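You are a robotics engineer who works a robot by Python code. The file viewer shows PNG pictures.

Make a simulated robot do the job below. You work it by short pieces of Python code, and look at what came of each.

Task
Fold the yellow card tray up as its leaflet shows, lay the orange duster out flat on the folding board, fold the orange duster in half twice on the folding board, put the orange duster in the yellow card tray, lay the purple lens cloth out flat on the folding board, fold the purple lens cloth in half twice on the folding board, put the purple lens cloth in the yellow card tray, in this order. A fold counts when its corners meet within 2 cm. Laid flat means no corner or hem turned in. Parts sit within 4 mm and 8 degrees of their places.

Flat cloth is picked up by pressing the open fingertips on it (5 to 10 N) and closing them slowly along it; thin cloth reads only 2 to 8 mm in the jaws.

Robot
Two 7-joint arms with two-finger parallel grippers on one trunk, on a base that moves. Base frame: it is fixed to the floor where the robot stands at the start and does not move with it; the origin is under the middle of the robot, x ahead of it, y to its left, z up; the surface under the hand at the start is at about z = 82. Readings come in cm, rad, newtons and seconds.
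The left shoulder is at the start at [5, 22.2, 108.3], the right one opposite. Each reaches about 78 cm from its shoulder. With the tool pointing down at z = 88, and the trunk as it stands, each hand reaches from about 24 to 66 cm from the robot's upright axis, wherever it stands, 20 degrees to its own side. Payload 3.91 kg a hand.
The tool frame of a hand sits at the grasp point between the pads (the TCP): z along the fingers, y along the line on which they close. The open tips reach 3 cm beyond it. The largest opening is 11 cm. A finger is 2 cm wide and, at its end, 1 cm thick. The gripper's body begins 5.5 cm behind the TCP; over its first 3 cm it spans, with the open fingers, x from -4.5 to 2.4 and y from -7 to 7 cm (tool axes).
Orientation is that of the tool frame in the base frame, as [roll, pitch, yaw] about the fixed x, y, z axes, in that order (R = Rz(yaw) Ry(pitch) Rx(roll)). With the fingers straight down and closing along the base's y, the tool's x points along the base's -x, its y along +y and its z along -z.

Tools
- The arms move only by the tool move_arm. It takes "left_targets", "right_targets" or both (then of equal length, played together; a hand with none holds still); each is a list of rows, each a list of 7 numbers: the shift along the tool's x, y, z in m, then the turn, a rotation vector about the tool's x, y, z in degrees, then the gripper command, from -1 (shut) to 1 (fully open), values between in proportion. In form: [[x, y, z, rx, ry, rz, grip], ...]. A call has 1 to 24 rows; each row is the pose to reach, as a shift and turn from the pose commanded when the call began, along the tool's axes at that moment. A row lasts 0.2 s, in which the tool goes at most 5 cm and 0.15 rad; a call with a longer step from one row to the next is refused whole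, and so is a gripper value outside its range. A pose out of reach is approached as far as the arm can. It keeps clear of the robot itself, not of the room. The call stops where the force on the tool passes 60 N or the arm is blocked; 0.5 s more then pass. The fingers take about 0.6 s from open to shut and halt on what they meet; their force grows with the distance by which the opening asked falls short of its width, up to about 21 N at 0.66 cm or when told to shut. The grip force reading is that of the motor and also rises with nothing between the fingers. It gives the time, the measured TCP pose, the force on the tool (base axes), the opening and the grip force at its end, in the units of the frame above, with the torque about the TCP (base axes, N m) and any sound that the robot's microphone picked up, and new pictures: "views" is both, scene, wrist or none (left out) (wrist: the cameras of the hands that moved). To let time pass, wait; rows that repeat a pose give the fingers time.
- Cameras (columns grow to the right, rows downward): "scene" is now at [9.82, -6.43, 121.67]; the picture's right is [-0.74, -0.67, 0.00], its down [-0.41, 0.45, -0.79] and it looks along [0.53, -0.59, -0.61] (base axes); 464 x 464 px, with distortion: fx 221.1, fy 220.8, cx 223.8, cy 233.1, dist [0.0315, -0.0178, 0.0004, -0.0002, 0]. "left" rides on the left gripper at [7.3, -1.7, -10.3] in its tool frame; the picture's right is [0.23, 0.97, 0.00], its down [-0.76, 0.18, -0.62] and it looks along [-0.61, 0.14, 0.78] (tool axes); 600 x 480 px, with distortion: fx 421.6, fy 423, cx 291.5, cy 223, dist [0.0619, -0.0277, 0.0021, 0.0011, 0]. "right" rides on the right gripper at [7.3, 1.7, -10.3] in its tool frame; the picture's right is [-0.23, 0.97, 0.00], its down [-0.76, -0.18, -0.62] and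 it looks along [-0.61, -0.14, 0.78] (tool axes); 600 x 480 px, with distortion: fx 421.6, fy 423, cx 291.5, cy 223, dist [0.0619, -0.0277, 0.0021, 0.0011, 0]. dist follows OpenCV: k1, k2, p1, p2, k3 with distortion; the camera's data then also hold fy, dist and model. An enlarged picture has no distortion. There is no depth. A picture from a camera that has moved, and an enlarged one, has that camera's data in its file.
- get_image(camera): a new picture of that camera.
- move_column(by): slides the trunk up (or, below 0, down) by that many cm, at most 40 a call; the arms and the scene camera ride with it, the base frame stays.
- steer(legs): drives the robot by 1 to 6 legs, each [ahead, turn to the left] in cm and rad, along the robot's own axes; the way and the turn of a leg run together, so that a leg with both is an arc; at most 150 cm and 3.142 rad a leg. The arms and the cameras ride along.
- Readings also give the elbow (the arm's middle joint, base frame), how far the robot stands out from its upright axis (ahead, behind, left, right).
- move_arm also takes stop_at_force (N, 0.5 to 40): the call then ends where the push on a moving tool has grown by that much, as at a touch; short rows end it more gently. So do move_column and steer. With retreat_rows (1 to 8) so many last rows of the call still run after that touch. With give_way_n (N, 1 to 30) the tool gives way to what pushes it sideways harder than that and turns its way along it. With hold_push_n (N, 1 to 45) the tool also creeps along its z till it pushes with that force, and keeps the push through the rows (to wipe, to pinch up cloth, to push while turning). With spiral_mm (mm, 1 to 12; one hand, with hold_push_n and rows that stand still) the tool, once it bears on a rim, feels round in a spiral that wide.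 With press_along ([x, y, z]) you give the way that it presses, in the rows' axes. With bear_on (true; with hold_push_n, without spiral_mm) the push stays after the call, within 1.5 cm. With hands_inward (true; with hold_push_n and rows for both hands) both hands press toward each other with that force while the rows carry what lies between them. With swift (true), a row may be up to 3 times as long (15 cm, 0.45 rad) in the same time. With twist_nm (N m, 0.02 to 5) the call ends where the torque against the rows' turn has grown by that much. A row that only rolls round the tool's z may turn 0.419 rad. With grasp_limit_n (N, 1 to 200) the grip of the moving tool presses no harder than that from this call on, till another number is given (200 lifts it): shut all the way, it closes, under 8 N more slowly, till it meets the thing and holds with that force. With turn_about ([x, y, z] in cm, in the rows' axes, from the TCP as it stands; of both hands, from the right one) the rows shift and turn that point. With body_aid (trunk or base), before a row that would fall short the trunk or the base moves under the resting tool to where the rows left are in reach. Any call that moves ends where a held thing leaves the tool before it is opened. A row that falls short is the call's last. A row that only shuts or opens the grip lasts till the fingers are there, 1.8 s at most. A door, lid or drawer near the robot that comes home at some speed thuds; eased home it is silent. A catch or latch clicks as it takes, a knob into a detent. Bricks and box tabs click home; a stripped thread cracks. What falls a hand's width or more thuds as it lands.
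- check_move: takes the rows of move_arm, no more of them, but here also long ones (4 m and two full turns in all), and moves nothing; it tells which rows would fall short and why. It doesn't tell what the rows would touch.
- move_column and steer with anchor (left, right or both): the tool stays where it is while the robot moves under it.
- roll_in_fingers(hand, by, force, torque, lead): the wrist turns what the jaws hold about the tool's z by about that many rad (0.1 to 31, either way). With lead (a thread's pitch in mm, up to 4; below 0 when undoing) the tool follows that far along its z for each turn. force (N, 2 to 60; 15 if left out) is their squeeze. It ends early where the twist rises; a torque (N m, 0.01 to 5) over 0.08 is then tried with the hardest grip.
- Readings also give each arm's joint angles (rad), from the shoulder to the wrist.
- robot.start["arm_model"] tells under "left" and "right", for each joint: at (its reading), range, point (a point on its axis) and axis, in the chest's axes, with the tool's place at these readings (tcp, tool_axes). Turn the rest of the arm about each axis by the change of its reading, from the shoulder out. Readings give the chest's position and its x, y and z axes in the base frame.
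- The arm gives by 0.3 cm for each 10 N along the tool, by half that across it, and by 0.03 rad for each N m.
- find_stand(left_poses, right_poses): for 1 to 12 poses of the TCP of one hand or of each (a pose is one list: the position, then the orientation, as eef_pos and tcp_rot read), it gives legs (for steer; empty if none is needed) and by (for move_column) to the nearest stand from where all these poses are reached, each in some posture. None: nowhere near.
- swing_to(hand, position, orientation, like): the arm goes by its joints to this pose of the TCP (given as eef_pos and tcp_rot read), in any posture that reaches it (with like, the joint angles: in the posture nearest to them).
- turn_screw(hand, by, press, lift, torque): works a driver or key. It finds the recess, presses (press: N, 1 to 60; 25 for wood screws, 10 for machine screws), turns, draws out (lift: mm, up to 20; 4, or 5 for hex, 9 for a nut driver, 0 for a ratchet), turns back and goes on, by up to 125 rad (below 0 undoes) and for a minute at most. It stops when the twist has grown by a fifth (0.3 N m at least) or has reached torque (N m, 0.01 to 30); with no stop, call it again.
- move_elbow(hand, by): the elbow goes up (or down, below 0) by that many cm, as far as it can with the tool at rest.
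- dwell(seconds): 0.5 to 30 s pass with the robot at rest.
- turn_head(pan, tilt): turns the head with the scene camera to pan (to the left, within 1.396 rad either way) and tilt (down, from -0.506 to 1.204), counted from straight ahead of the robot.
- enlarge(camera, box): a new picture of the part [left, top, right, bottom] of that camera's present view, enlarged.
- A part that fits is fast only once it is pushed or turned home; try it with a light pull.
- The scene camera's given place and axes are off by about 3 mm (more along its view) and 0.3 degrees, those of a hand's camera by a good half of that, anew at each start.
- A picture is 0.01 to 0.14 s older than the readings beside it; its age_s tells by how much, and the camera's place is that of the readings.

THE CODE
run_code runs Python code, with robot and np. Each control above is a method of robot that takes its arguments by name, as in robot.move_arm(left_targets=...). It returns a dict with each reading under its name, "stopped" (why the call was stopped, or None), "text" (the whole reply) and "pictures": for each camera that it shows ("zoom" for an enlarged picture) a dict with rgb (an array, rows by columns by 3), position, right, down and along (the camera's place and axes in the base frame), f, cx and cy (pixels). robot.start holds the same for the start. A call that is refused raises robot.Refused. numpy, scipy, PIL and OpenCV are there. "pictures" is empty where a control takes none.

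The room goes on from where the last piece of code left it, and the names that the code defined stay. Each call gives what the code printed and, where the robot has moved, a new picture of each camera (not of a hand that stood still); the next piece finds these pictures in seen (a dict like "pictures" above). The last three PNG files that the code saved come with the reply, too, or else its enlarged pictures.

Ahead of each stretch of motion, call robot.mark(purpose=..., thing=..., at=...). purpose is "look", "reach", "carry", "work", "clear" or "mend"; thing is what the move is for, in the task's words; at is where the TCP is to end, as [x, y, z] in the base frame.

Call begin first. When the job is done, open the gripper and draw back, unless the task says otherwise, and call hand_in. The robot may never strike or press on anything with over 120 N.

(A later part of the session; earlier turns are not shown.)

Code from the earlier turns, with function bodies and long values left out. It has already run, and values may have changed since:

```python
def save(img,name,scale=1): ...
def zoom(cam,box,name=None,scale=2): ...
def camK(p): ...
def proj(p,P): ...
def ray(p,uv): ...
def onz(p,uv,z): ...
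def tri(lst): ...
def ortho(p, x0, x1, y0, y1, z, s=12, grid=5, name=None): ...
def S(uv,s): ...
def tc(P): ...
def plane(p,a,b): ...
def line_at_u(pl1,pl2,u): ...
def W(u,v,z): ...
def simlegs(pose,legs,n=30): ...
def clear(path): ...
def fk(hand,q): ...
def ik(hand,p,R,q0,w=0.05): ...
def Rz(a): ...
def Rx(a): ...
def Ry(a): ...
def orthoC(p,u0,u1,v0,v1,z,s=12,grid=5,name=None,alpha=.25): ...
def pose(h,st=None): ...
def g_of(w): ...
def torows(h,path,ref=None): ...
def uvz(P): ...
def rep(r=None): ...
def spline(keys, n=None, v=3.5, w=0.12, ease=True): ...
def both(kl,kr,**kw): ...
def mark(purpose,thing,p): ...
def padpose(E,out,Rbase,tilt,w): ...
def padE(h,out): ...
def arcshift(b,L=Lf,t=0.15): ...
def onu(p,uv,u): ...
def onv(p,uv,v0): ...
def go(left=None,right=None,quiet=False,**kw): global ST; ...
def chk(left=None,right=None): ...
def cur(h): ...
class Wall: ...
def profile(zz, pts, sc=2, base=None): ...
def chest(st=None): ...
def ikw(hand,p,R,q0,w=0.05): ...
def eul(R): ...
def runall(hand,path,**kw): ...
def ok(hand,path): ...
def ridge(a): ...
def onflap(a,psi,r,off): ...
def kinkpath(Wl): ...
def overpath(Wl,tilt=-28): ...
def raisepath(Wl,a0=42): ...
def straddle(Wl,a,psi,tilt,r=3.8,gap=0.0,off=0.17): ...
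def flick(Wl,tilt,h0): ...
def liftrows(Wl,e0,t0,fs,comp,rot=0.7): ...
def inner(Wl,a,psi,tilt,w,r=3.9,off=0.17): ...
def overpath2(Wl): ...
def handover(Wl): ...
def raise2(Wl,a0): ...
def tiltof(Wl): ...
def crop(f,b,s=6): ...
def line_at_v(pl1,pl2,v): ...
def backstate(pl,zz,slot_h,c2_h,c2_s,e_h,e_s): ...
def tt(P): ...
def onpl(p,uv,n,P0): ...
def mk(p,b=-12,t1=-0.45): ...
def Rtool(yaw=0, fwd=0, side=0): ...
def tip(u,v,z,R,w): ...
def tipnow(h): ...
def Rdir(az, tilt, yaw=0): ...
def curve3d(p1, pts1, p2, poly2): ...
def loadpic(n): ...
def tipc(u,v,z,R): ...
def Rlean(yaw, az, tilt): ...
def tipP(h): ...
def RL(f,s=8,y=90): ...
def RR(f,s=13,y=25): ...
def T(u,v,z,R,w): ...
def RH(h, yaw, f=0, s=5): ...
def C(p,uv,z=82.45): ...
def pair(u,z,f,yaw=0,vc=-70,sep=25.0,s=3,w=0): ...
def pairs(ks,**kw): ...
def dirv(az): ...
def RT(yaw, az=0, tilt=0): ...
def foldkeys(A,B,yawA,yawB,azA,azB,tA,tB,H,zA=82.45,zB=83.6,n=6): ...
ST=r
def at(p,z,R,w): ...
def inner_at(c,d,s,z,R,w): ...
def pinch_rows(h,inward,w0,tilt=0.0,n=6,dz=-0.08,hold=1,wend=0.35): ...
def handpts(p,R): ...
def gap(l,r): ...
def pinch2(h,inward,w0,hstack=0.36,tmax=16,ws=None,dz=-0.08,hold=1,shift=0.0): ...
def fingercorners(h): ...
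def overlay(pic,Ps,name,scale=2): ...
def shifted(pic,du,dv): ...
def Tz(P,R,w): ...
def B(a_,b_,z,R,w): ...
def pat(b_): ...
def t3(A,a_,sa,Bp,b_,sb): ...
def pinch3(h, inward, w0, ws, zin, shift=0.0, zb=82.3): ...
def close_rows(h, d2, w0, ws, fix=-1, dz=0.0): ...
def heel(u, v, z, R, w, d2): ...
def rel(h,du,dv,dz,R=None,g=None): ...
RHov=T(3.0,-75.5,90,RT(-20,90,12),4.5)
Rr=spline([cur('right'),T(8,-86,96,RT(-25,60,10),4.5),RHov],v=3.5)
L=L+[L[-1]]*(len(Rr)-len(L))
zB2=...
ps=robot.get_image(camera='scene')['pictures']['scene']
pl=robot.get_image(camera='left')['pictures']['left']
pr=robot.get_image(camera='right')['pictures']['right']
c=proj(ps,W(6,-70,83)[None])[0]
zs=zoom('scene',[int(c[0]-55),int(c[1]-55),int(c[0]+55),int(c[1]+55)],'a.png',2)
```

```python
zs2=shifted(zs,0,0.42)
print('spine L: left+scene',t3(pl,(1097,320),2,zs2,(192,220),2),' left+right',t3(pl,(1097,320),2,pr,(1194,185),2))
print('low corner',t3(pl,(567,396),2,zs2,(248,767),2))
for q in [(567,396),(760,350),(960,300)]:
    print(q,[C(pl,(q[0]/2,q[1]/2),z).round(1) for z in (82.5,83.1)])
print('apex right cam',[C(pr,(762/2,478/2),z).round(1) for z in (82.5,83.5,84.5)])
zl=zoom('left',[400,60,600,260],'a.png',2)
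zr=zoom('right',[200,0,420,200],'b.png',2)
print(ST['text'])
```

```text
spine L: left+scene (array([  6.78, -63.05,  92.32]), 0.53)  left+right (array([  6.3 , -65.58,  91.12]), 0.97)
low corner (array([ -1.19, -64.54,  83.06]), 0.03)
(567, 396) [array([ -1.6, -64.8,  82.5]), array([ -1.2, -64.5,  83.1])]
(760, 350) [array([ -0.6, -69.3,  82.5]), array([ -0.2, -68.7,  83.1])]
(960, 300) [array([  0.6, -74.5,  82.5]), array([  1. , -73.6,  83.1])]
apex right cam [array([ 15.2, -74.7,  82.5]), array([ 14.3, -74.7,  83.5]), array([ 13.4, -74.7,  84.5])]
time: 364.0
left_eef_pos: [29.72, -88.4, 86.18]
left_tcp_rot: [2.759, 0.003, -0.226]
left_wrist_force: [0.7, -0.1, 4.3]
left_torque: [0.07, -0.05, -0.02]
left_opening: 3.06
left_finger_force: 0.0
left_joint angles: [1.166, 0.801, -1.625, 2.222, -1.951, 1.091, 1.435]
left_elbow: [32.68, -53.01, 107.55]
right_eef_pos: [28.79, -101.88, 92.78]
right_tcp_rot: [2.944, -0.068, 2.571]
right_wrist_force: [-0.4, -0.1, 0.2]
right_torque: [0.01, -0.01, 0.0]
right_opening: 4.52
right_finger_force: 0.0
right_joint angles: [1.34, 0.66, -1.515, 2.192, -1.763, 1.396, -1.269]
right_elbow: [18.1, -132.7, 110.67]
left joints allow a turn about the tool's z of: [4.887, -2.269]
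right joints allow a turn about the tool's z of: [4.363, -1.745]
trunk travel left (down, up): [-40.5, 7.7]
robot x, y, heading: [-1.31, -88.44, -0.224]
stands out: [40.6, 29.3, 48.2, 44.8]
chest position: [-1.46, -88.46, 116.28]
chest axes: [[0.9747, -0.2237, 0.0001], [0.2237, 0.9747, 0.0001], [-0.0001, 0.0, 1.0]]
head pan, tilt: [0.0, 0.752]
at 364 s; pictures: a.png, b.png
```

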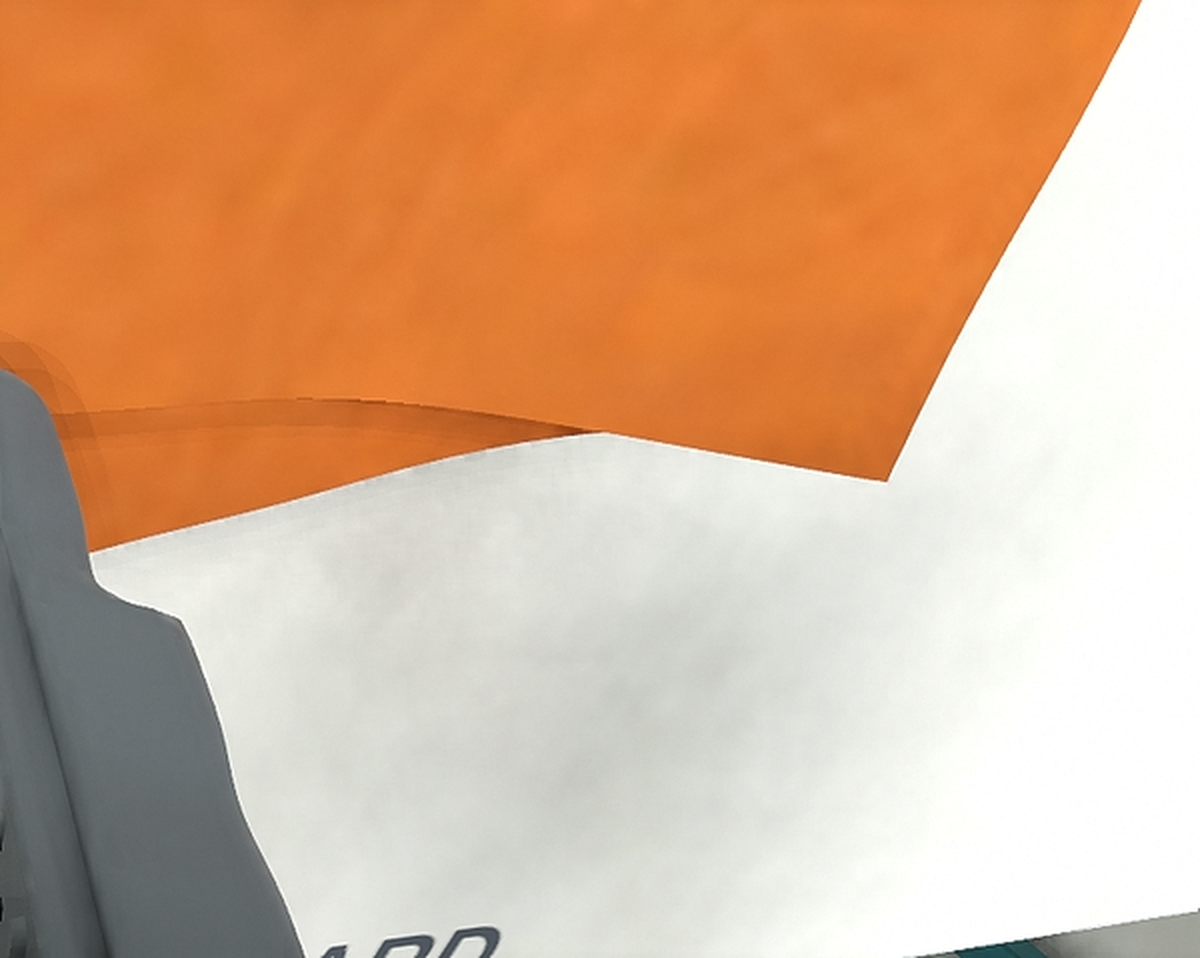

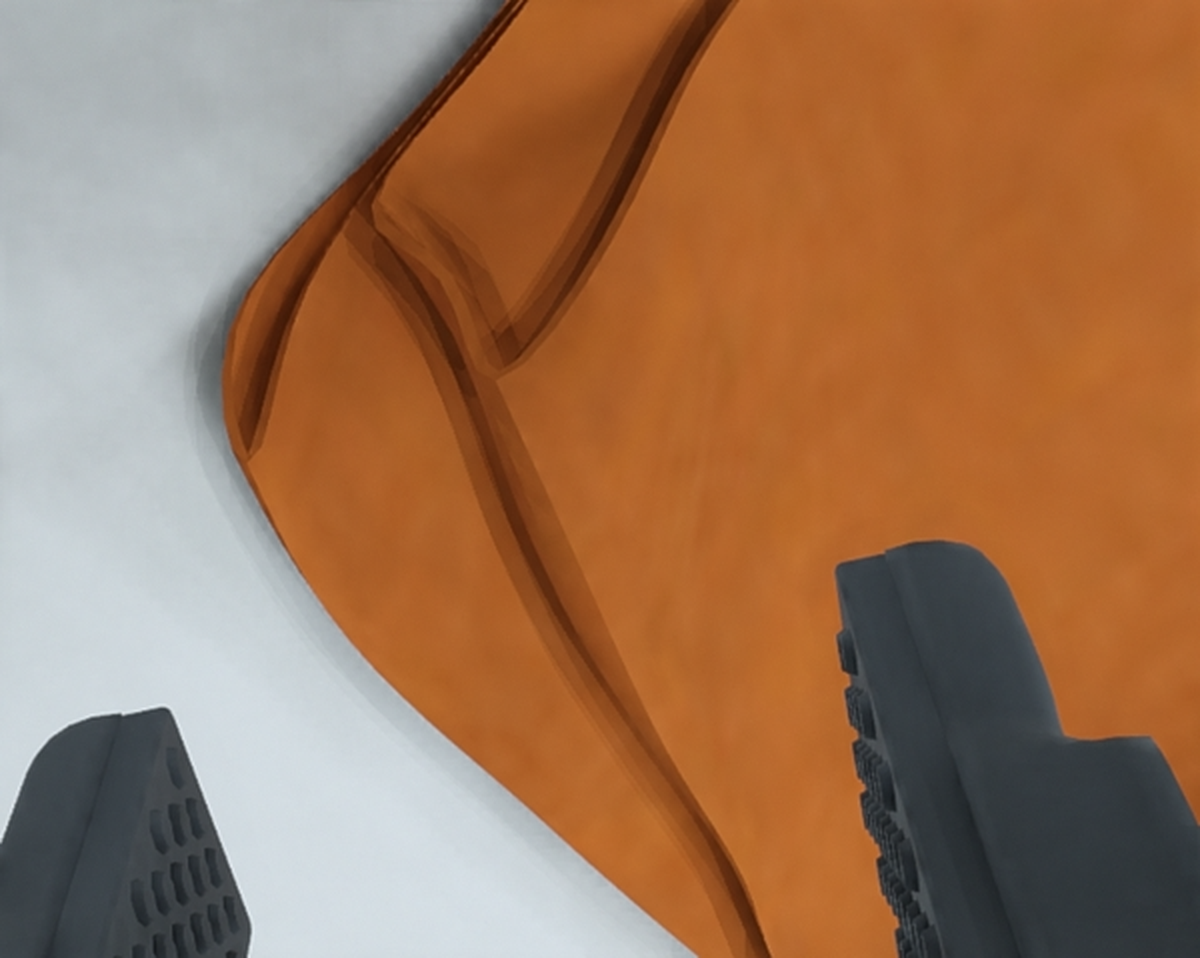

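```python
print('spine L',t3(pr,(1194,185),2,zs2,(192,220),2))
print('loop tip',t3(pl,(1097,320),2,zs2,(668,576),2), t3(pl,(1097,320),2,zr,(505,372),2))
print('lower fold end',t3(zr,(250,455),2,zs2,(760,620),2))
print([C(zs2,(192/2,220/2),z).round(1) for z in (82.5,83.5,84.5)])
print([C(pr,(1194/2,185/2),z).round(1) for z in (82.5,83.5,84.5)])
zr2=zoom('right',[440,0,600,140],'a.png',2)
```

```text
spine L (array([ 11.91, -62.14,  85.53]), 0.03)
loop tip (array([  2.11, -74.26,  85.64]), 0.01) (array([  2.24, -74.  ,  85.8 ]), 0.03)
lower fold end (array([  2.2 , -76.61,  83.06]), 0.09)
[array([ 13.9, -61.6,  82.5]), array([ 13.2, -61.8,  83.5]), array([ 12.6, -62. ,  84.5])]
[array([ 14.4, -60.1,  82.5]), array([ 13.6, -60.8,  83.5]), array([ 12.8, -61.5,  84.5])]
at 364 s; pictures: a.png
```

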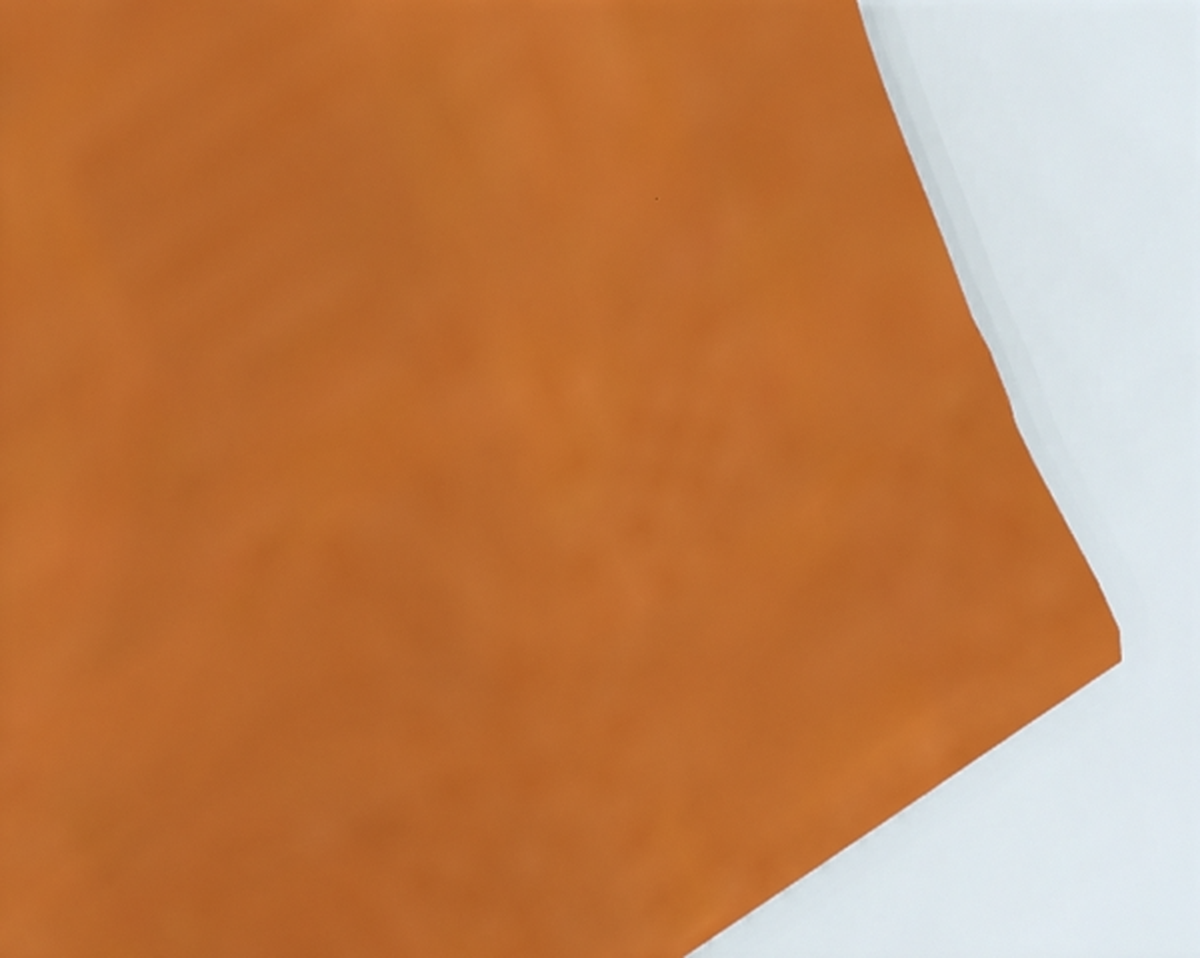

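```python
RL=RT(189,170,12); RR=RT(-10,60,15)
kl=[cur('left'),rel('left',0,0.1,2.5),T(5,-64.6,88,RT(184,240,14),3.5),T(12.9,-65.6,87.2,RL,4)]
kr=[cur('right'),T(2.4,-73.4,87.2,RR,0)]
L1,R1=both(kl,kr,v=3.0)
kl2=[kl[-1],T(12.6,-65.65,85.8,RL,4),T(11.6,-65.8,84.5,RL,4),T(10.6,-65.95,83.15,RL,4)]
kr2=[kr[-1],T(2.3,-73.7,85.9,RR,0),T(2.0,-74.9,84.6,RR,0),T(1.7,-76.0,83.2,RR,0)]
L2,R2=both(kl2,kr2,v=0.8)
print(len(L1),len(L2),[round(gap(l,r),1) for l,r in zip(L1+L2,R1+R2)])
r=chk(L1+L2,R1+R2)
```

```text
8 9 [np.float64(3.9), np.float64(2.8), np.float64(1.1), np.float64(0.5), np.float64(1.1), np.float64(2.2), np.float64(4.1), np.float64(6.0), np.float64(6.0), np.float64(5.9), np.float64(5.8), np.float64(5.7), np.float64(5.4), np.float64(5.2), np.float64(5.1), np.float64(5.0), np.float64(4.9)]
every row is in reach
at 364 s; pictures: scene
```

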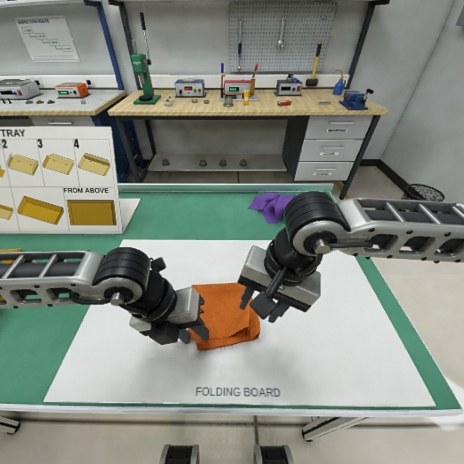

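```python
kl=[cur('left'),rel('left',0.3,0.6,2.5),T(7.5,-62.5,88,RT(184,245,20),3.5),T(12.9,-65.6,87.2,RL,4)]
kr=[cur('right'),T(2.4,-75.2,89,RT(-15,78,14),2.0),T(2.4,-73.4,87.2,RR,0)]
L1,R1=both(kl,kr,v=3.0)
gs=[round(float(gap(l,r)),1) for l,r in zip(L1,R1)]; print(gs)
if min(gs)>2:
    mark('mend','orange duster',kl[-1][0])
    go(L1,R1,grasp_limit_n=200)
    print(tipnow('left'),tipnow('right'))
    zs=zoom('scene',[169,259,279,369],'a.png',2)
```

```text
[4.5, 4.1, 3.8, 4.5, 4.5, 4.8, 5.3, 5.4, 6.0]
t 366.4 stopped None
  left uvz [ 13.42 -65.7   89.92] rot [ -17.5    5.  -170.1] F [ 0.4 -1.  -0.7] T [-0.01 -0.02  0.02] open 3.96 gf 0.1
  right uvz [  2.24 -74.06  89.85] rot [ 14.   -6.6 -10.2] F [-0.3  0.1  0.7] T [0.02 0.   0.01] open 0.01 gf 16.2
   ["left joints allow a turn about the tool's z of: [4.189, -1.745]", "right joints allow a turn about the tool's z of: [4.712, -2.269]"]
[ 12.8  -65.58  86.99] [  2.65 -73.37  86.96]
at 366 s; pictures: scene, right, left, a.png
```

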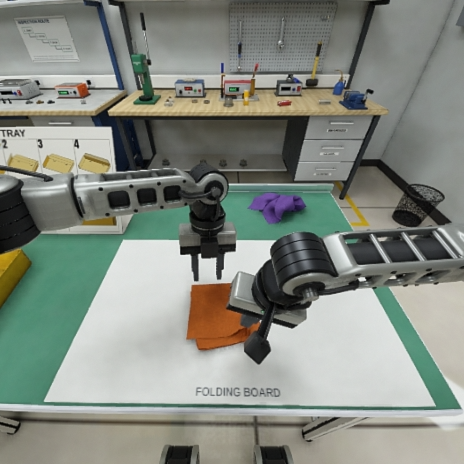

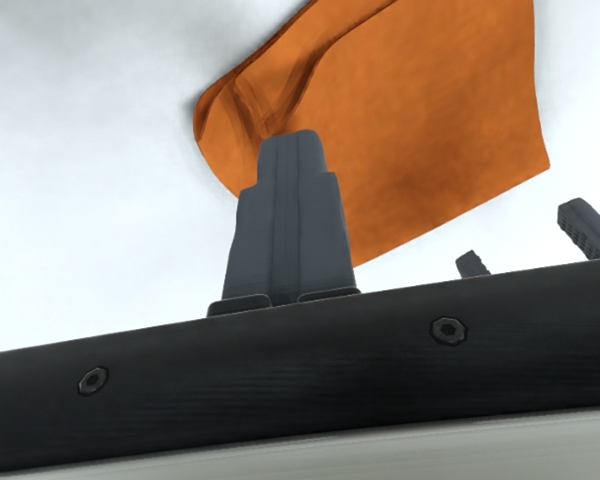

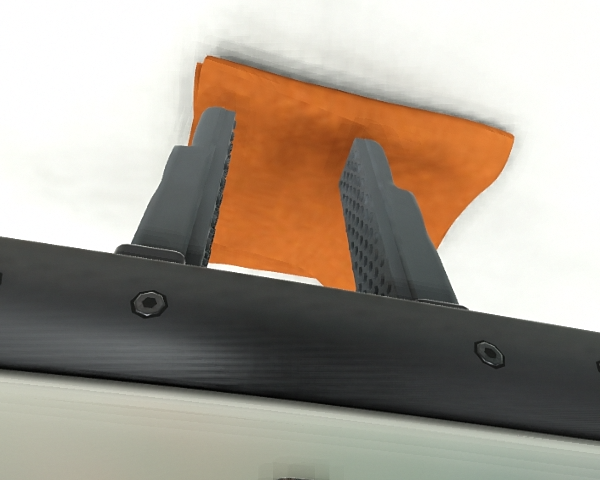

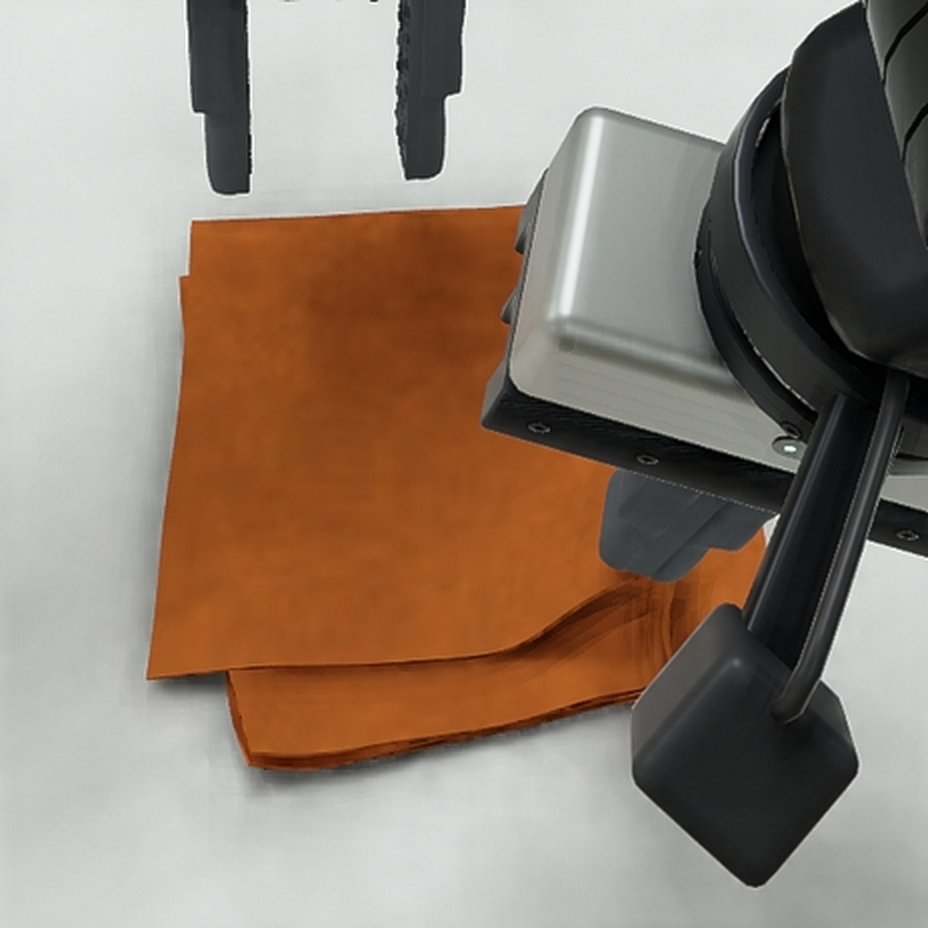

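```python
pl=seen['left']; pr=seen['right']; zs2=shifted(zs,0,0.42)
zl=zoom('left',[430,90,570,202],'a.png',2)
zl2=zoom('left',[150,20,290,132],'b.png',2)
print(t3(pl,(513,136),1,zs2,(192,221),2), t3(pl,(513,136),1,pr,(549,167),1))
```

```text
(array([ 14.4 , -66.29,  87.74]), 5.24) (array([ 13.83, -66.91,  87.38]), 5.2)
at 366 s; pictures: a.png, b.png
```

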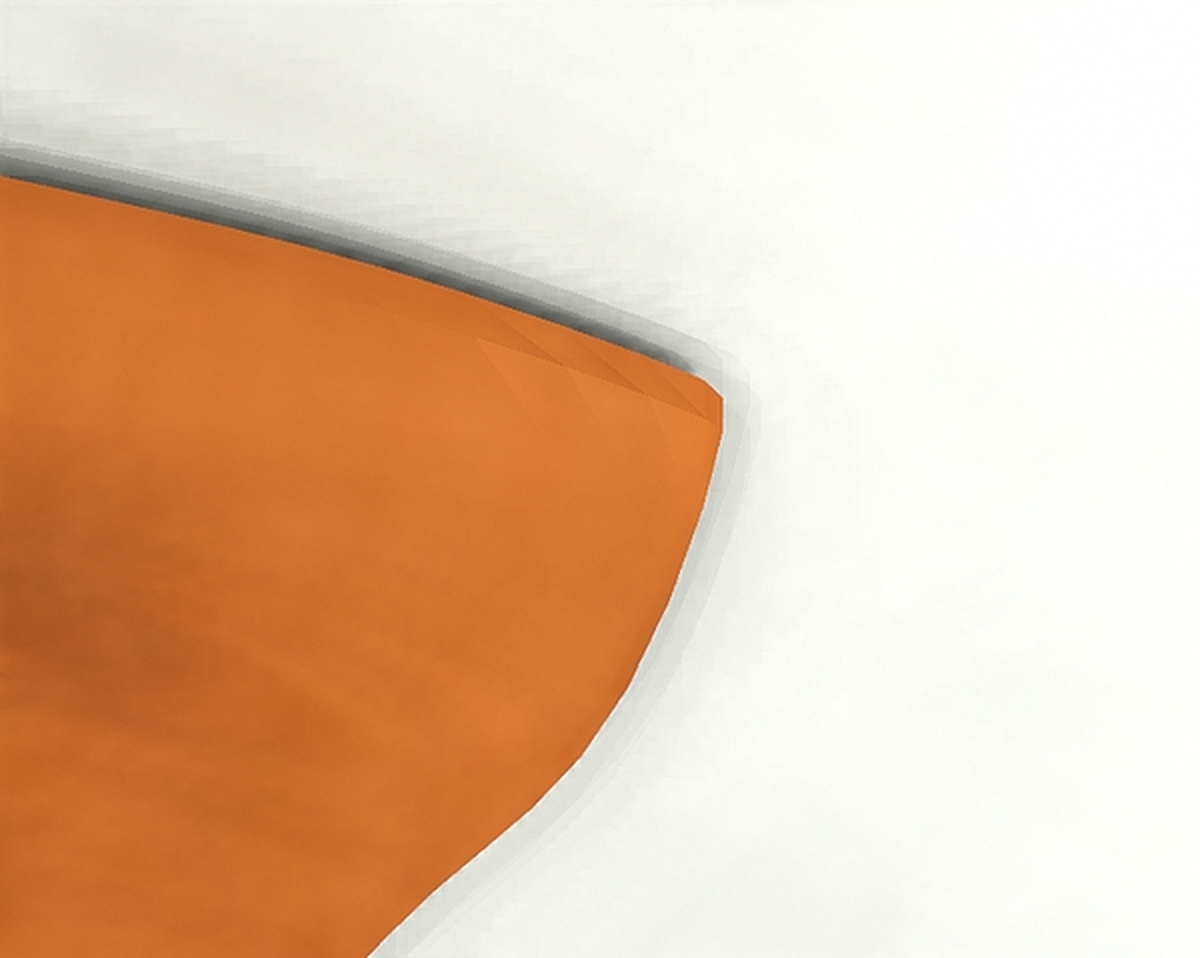

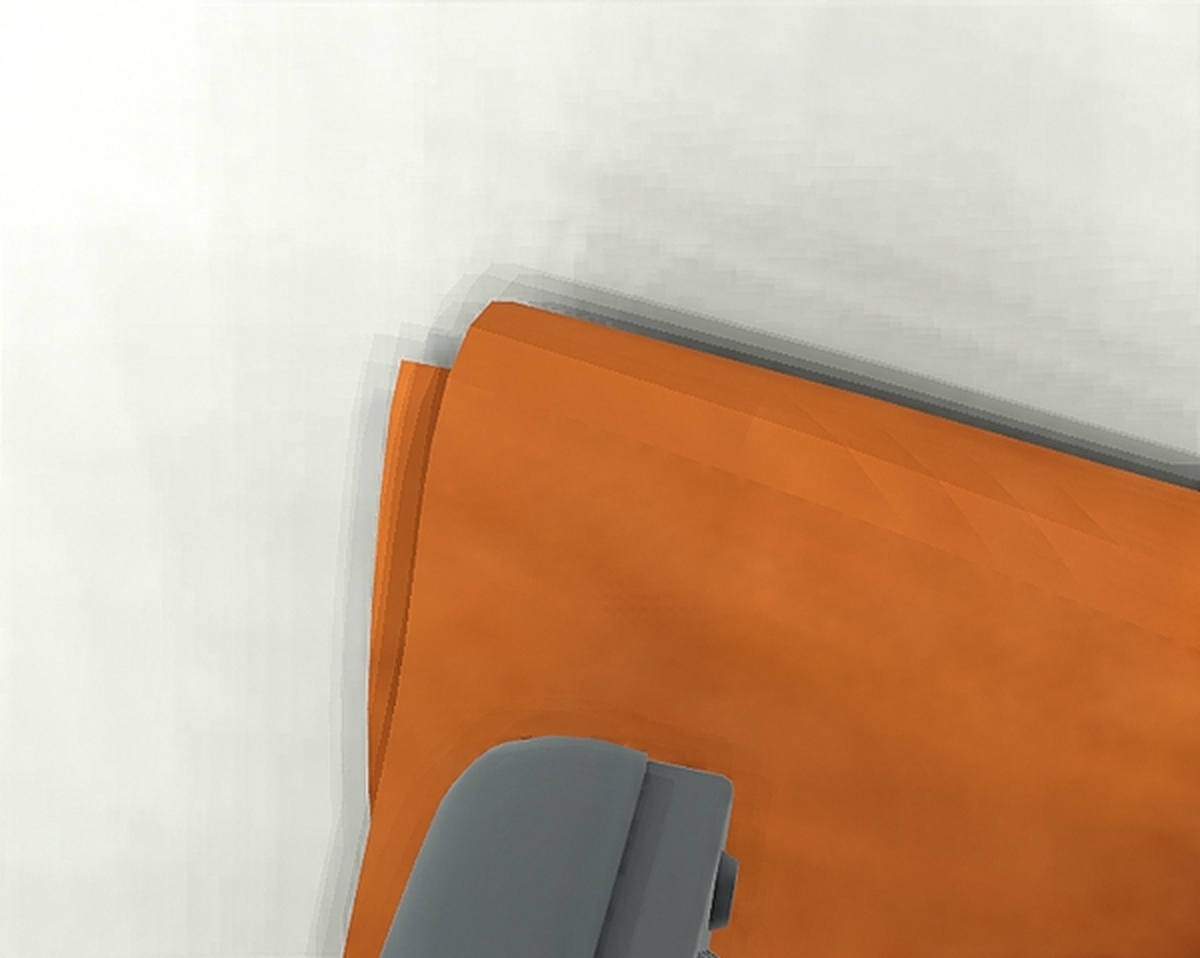

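```python
print('outer',t3(zl2,(495,302),1*2,zs2,(192,221),2), t3(zl2,(470,328),2,zs2,(192,221),2), t3(zl2,(450,370),2,zs2,(192,221),2))
print('inner',t3(zl2,(402,361),2,zs2,(180,277),2))
print('apex',[C(zl,(722/2,400/2),z).round(1) for z in (82.5,83.5,84.5)])
print('outer',[C(zl2,(495/2,302/2),z).round(1) for z in (82.5,83.5,84.5,85.5)])
print('top corner',[C(zs2,(148/2,679/2),z).round(1) for z in (82.5,83.0,83.5)])
print(uvz(pl['position']))
```

```text
outer (array([ 12.98, -61.79,  83.91]), 0.06) (array([ 12.89, -61.77,  84.04]), 0.1) (array([ 12.77, -61.78,  84.21]), 0.12)
inner (array([ 11.84, -61.39,  82.85]), 0.13)
apex [array([ 14.2, -75.1,  82.5]), array([ 14.7, -74.4,  83.5]), array([ 15.2, -73.6,  84.5])]
outer [array([ 12.1, -61.6,  82.5]), array([ 12.7, -61.7,  83.5]), array([ 13.3, -61.8,  84.5]), array([ 14. , -61.9,  85.5])]
top corner [array([  1. , -61.9,  82.5]), array([  0.8, -62. ,  83. ]), array([  0.6, -62.1,  83.5])]
[ 22.19 -63.4   98.8 ]
at 366 s; pictures: none, as the robot has not moved
```

```python
kr2=[cur('right'),T(2.3,-73.8,85.8,RR,0),T(2.05,-75.0,84.7,RR,0),T(1.8,-76.0,83.45,RR,0)]
R2=spline(kr2,v=0.8)
mark('mend','orange duster',kr2[-1][0])
go(None,R2)
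print(tipnow('right'))
zs=zoom('scene',[169,259,279,369],'a.png',2)
```

```text
t 368.6 stopped None
  left uvz [ 13.42 -65.71  89.93] rot [ -17.5    4.9 -170.1] F [ 0.5 -0.5 -0.2] T [0.01 0.02 0.02] open 3.96 gf 0.1
  right uvz [  1.71 -76.67  86.06] rot [ 14.   -6.4 -10.3] F [-0.2  0.9  0.2] T [-0.02  0.01  0.  ] open 0.01 gf 16.3
   ["right joints allow a turn about the tool's z of: [5.061, -2.269]"]
[  2.1  -75.98  83.17]
at 369 s; pictures: scene, right, a.png
```

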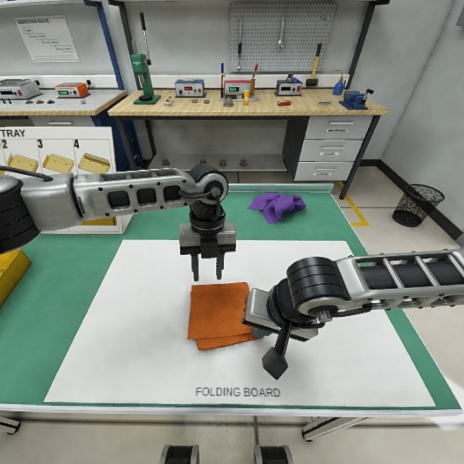

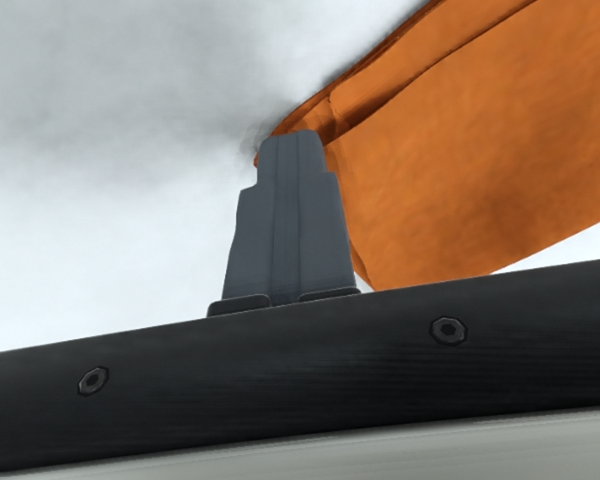

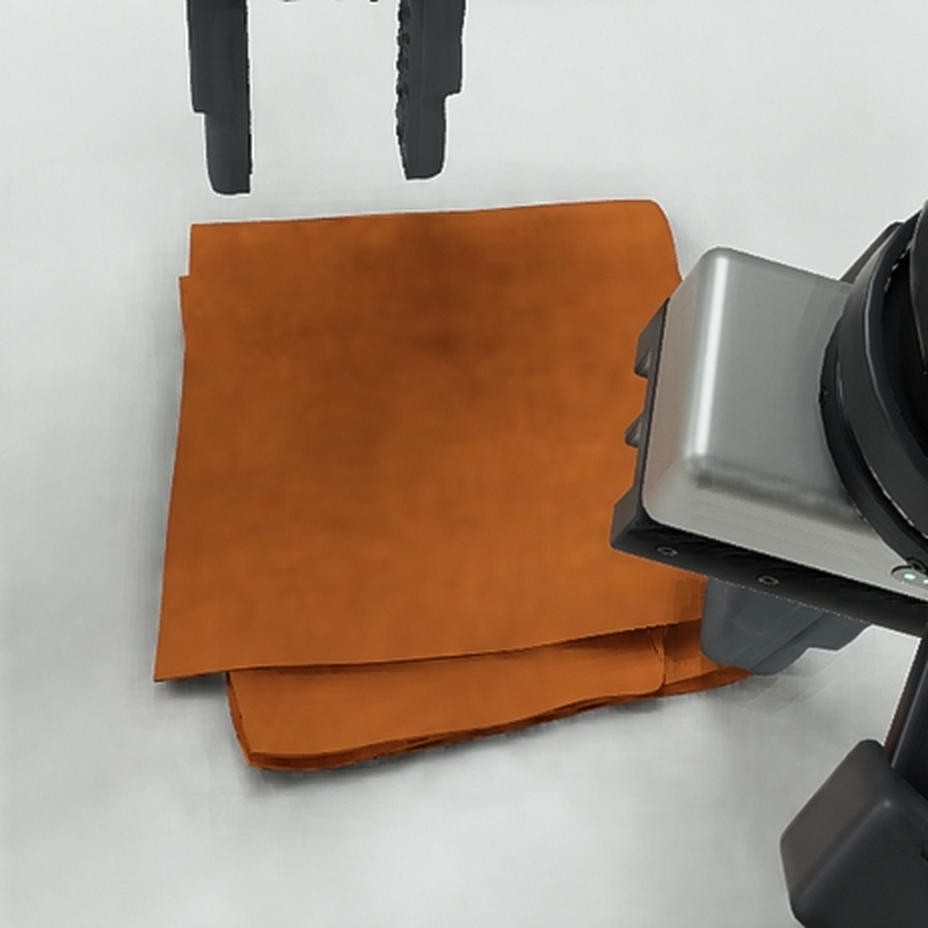

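```python
pr=seen['right']; zs2=shifted(zs,0,0.42)
zr=zoom('right',[240,30,440,190],'a.png',2)
pl=robot.get_image(camera='left')['pictures']['left']; save(pl['rgb'],'b.png',2)
zs3=zoom('scene',[225,320,275,370],'c.png',2)
```

```text
at 369 s; pictures: a.png, b.png, c.png
```

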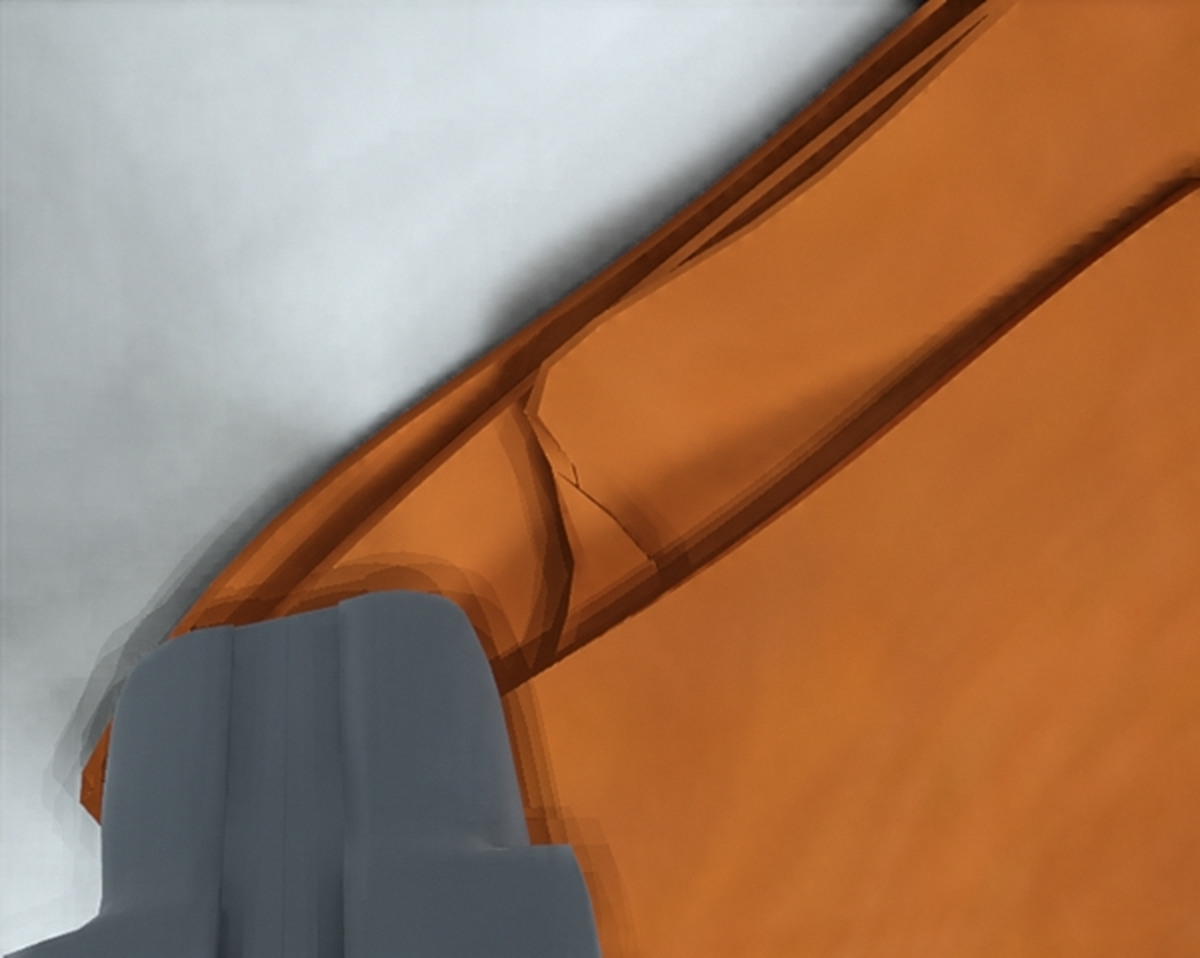

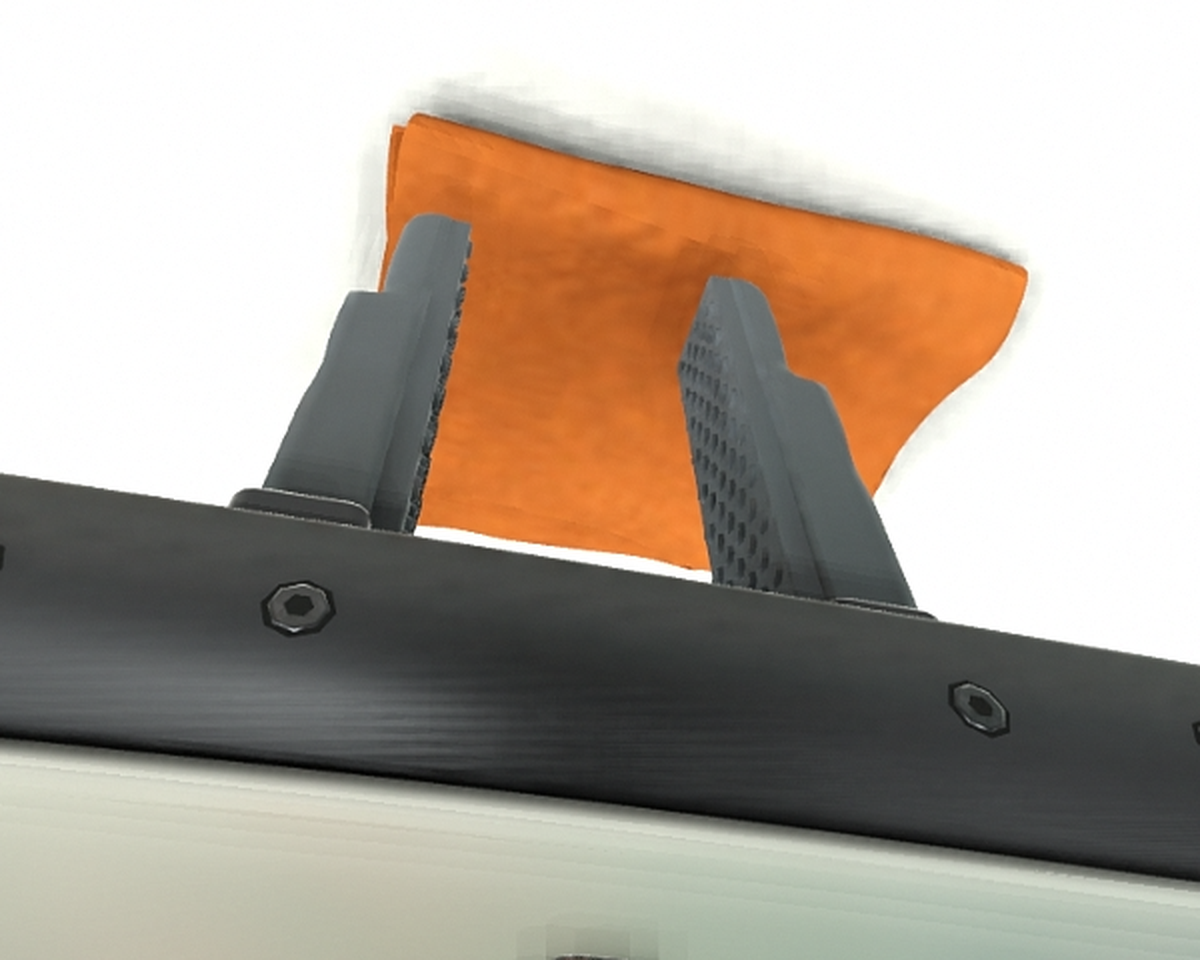

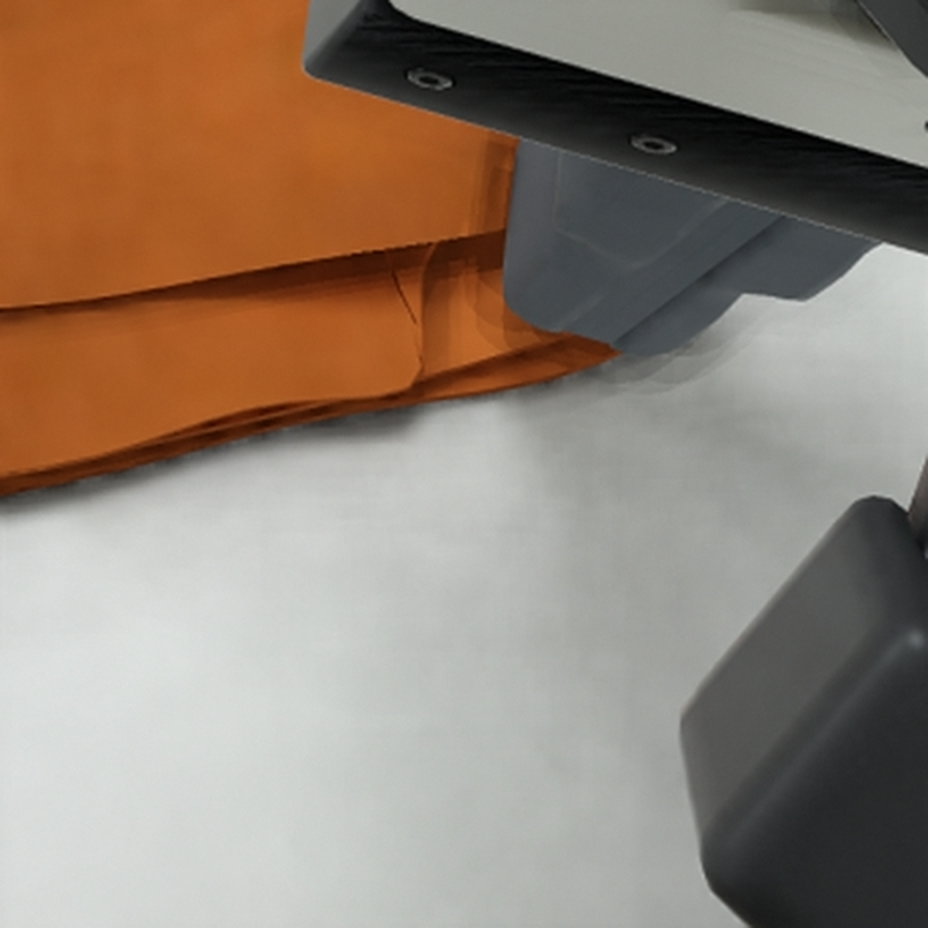

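```python
RLa=RT(195,280,24); RR2=RT(-8,90,15)
kl=[cur('left'),T(6,-64,88,RT(192,250,20),1.5),T(-0.9,-66.1,85.3,RLa,0),T(-0.9,-66.3,83.5,RLa,0)]
kr=[cur('right'),rel('right',0.1,-0.2,2.5),T(3.2,-76.5,88.0,RR2,3.5)]
L1,R1=both(kl,kr,v=3.0)
gs=[round(float(gap(l,r)),1) for l,r in zip(L1,R1)]; print(gs)
print('gap at pinch',gap(kl[-1],T(3.3,-75.0,83.6,RR2,3.5)))
r=chk(L1,R1)
pr=seen['right']
for q in [(500,695),(655,560),(545,370),(85,790),(570,570)]:
    print(q,[C(zr,(q[0]/2,q[1]/2),z).round(1) for z in (82.8,83.4)])
```

```text
[7.1, 6.8, 5.8, 4.8, 3.8, 2.6, 2.6, 3.6, 4.3]
gap at pinch 1.5525348125566738
every row is in reach
(500, 695) [array([  2.8, -74.8,  82.8]), array([  2.3, -74.9,  83.4])]
(655, 560) [array([  2.4, -73.7,  82.8]), array([  2. , -73.8,  83.4])]
(545, 370) [array([  0.9, -73.9,  82.8]), array([  0.6, -74. ,  83.4])]
(85, 790) [array([  1.9, -77.4,  82.8]), array([  1.6, -77.3,  83.4])]
(570, 570) [array([  2.2, -74.2,  82.8]), array([  1.8, -74.2,  83.4])]
at 369 s; pictures: scene
```

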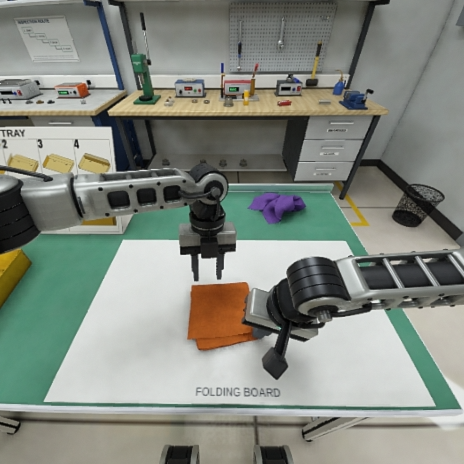

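```python
RLa=RT(195,280,28)
kl=[cur('left'),T(6,-64,88,RT(192,250,22),1.5),T(-0.9,-66.1,85.3,RLa,0),T(-0.9,-66.3,83.45,RLa,0)]
L1,R1=both(kl,kr,v=3.0)
mark('mend','orange duster',kl[-1][0])
go(L1,R1,quiet=True)
go([cur('left')]*3,None,hold_push_n=3.5,bear_on=True,press_along=list(pose('left')[1].T@np.array([0,0,-1.])))
print(tipnow('left'),tipnow('right'))
zs=zoom('scene',[169,259,279,369],'a.png',2)
```

```text
t 371.8 stopped None
  left uvz [ -1.23 -64.91  85.79] rot [   1.5  -40.1 -160.7] F [-0.8  0.6  3.6] T [ 0.02 -0.01  0.02] open 0.0 gf 16.7
  right uvz [  3.34 -77.42  90.74] rot [15.1  0.8 -7.8] F [-0.6  0.5 -0.6] T [-0.    0.01  0.02] open 3.51 gf 0.0
   ["left joints allow a turn about the tool's z of: [5.76, -2.094]"]
[ -1.   -66.29  83.14] [  3.35 -76.64  87.84]
at 372 s; pictures: scene, right, left, a.png
```

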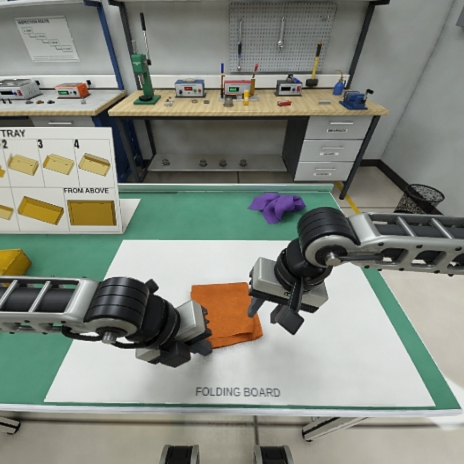

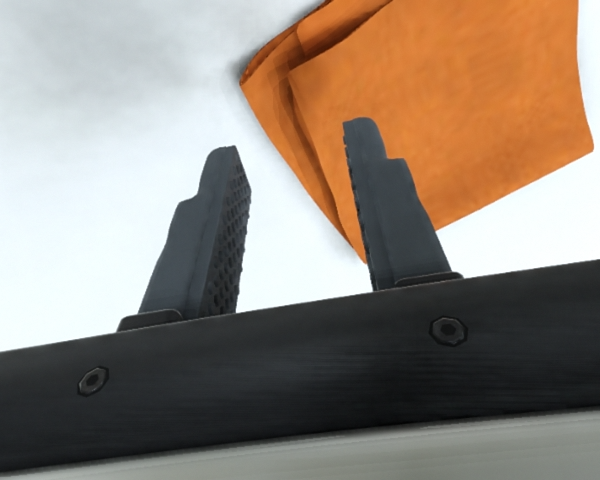

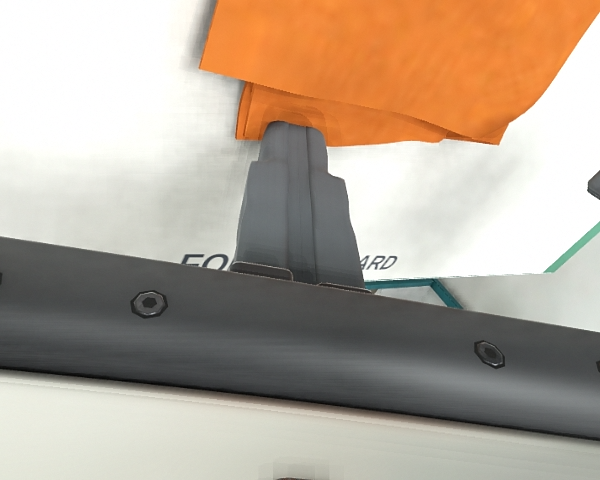

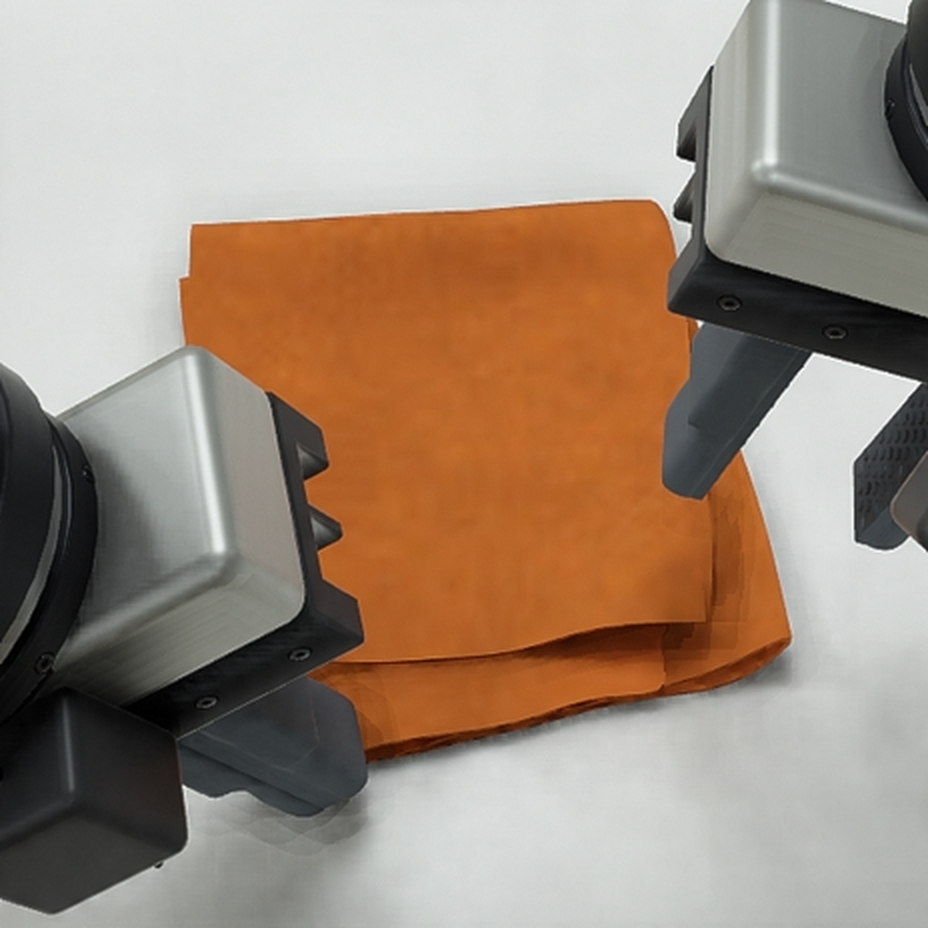

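```python
pl=seen['left']; pr=seen['right']; zs2=shifted(zs,0,0.42)
zl=zoom('left',[420,70,560,182],'a.png',2)
zr=zoom('right',[220,0,380,128],'b.png',2)
print('top fold end',t3(pl,(509,123),1,zs2,(708,622),2),t3(pl,(509,123),1,pr,(289,72),1))
print('low fold end',t3(pl,(499,145),1,zs2,(790,640),2),t3(pl,(499,145),1,pr,(241,86),1))
print('top corner',[C(pl,(200,69),z).round(1) for z in (82.5,83)],'low corner',[C(pl,(236,138),z).round(1) for z in (82.5,83)])
```

```text
top fold end (array([  2.42, -75.52,  83.77]), 0.54) (array([  2.43, -75.11,  84.07]), 0.54)
low fold end (array([  1.66, -77.33,  83.41]), 0.07) (array([  1.73, -77.03,  83.59]), 0.04)
top corner [array([  0.7, -62.3,  82.5]), array([  0.9, -62. ,  83. ])] low corner [array([ -1.2, -64.3,  82.5]), array([ -0.9, -64. ,  83. ])]
at 372 s; pictures: a.png, b.png
```

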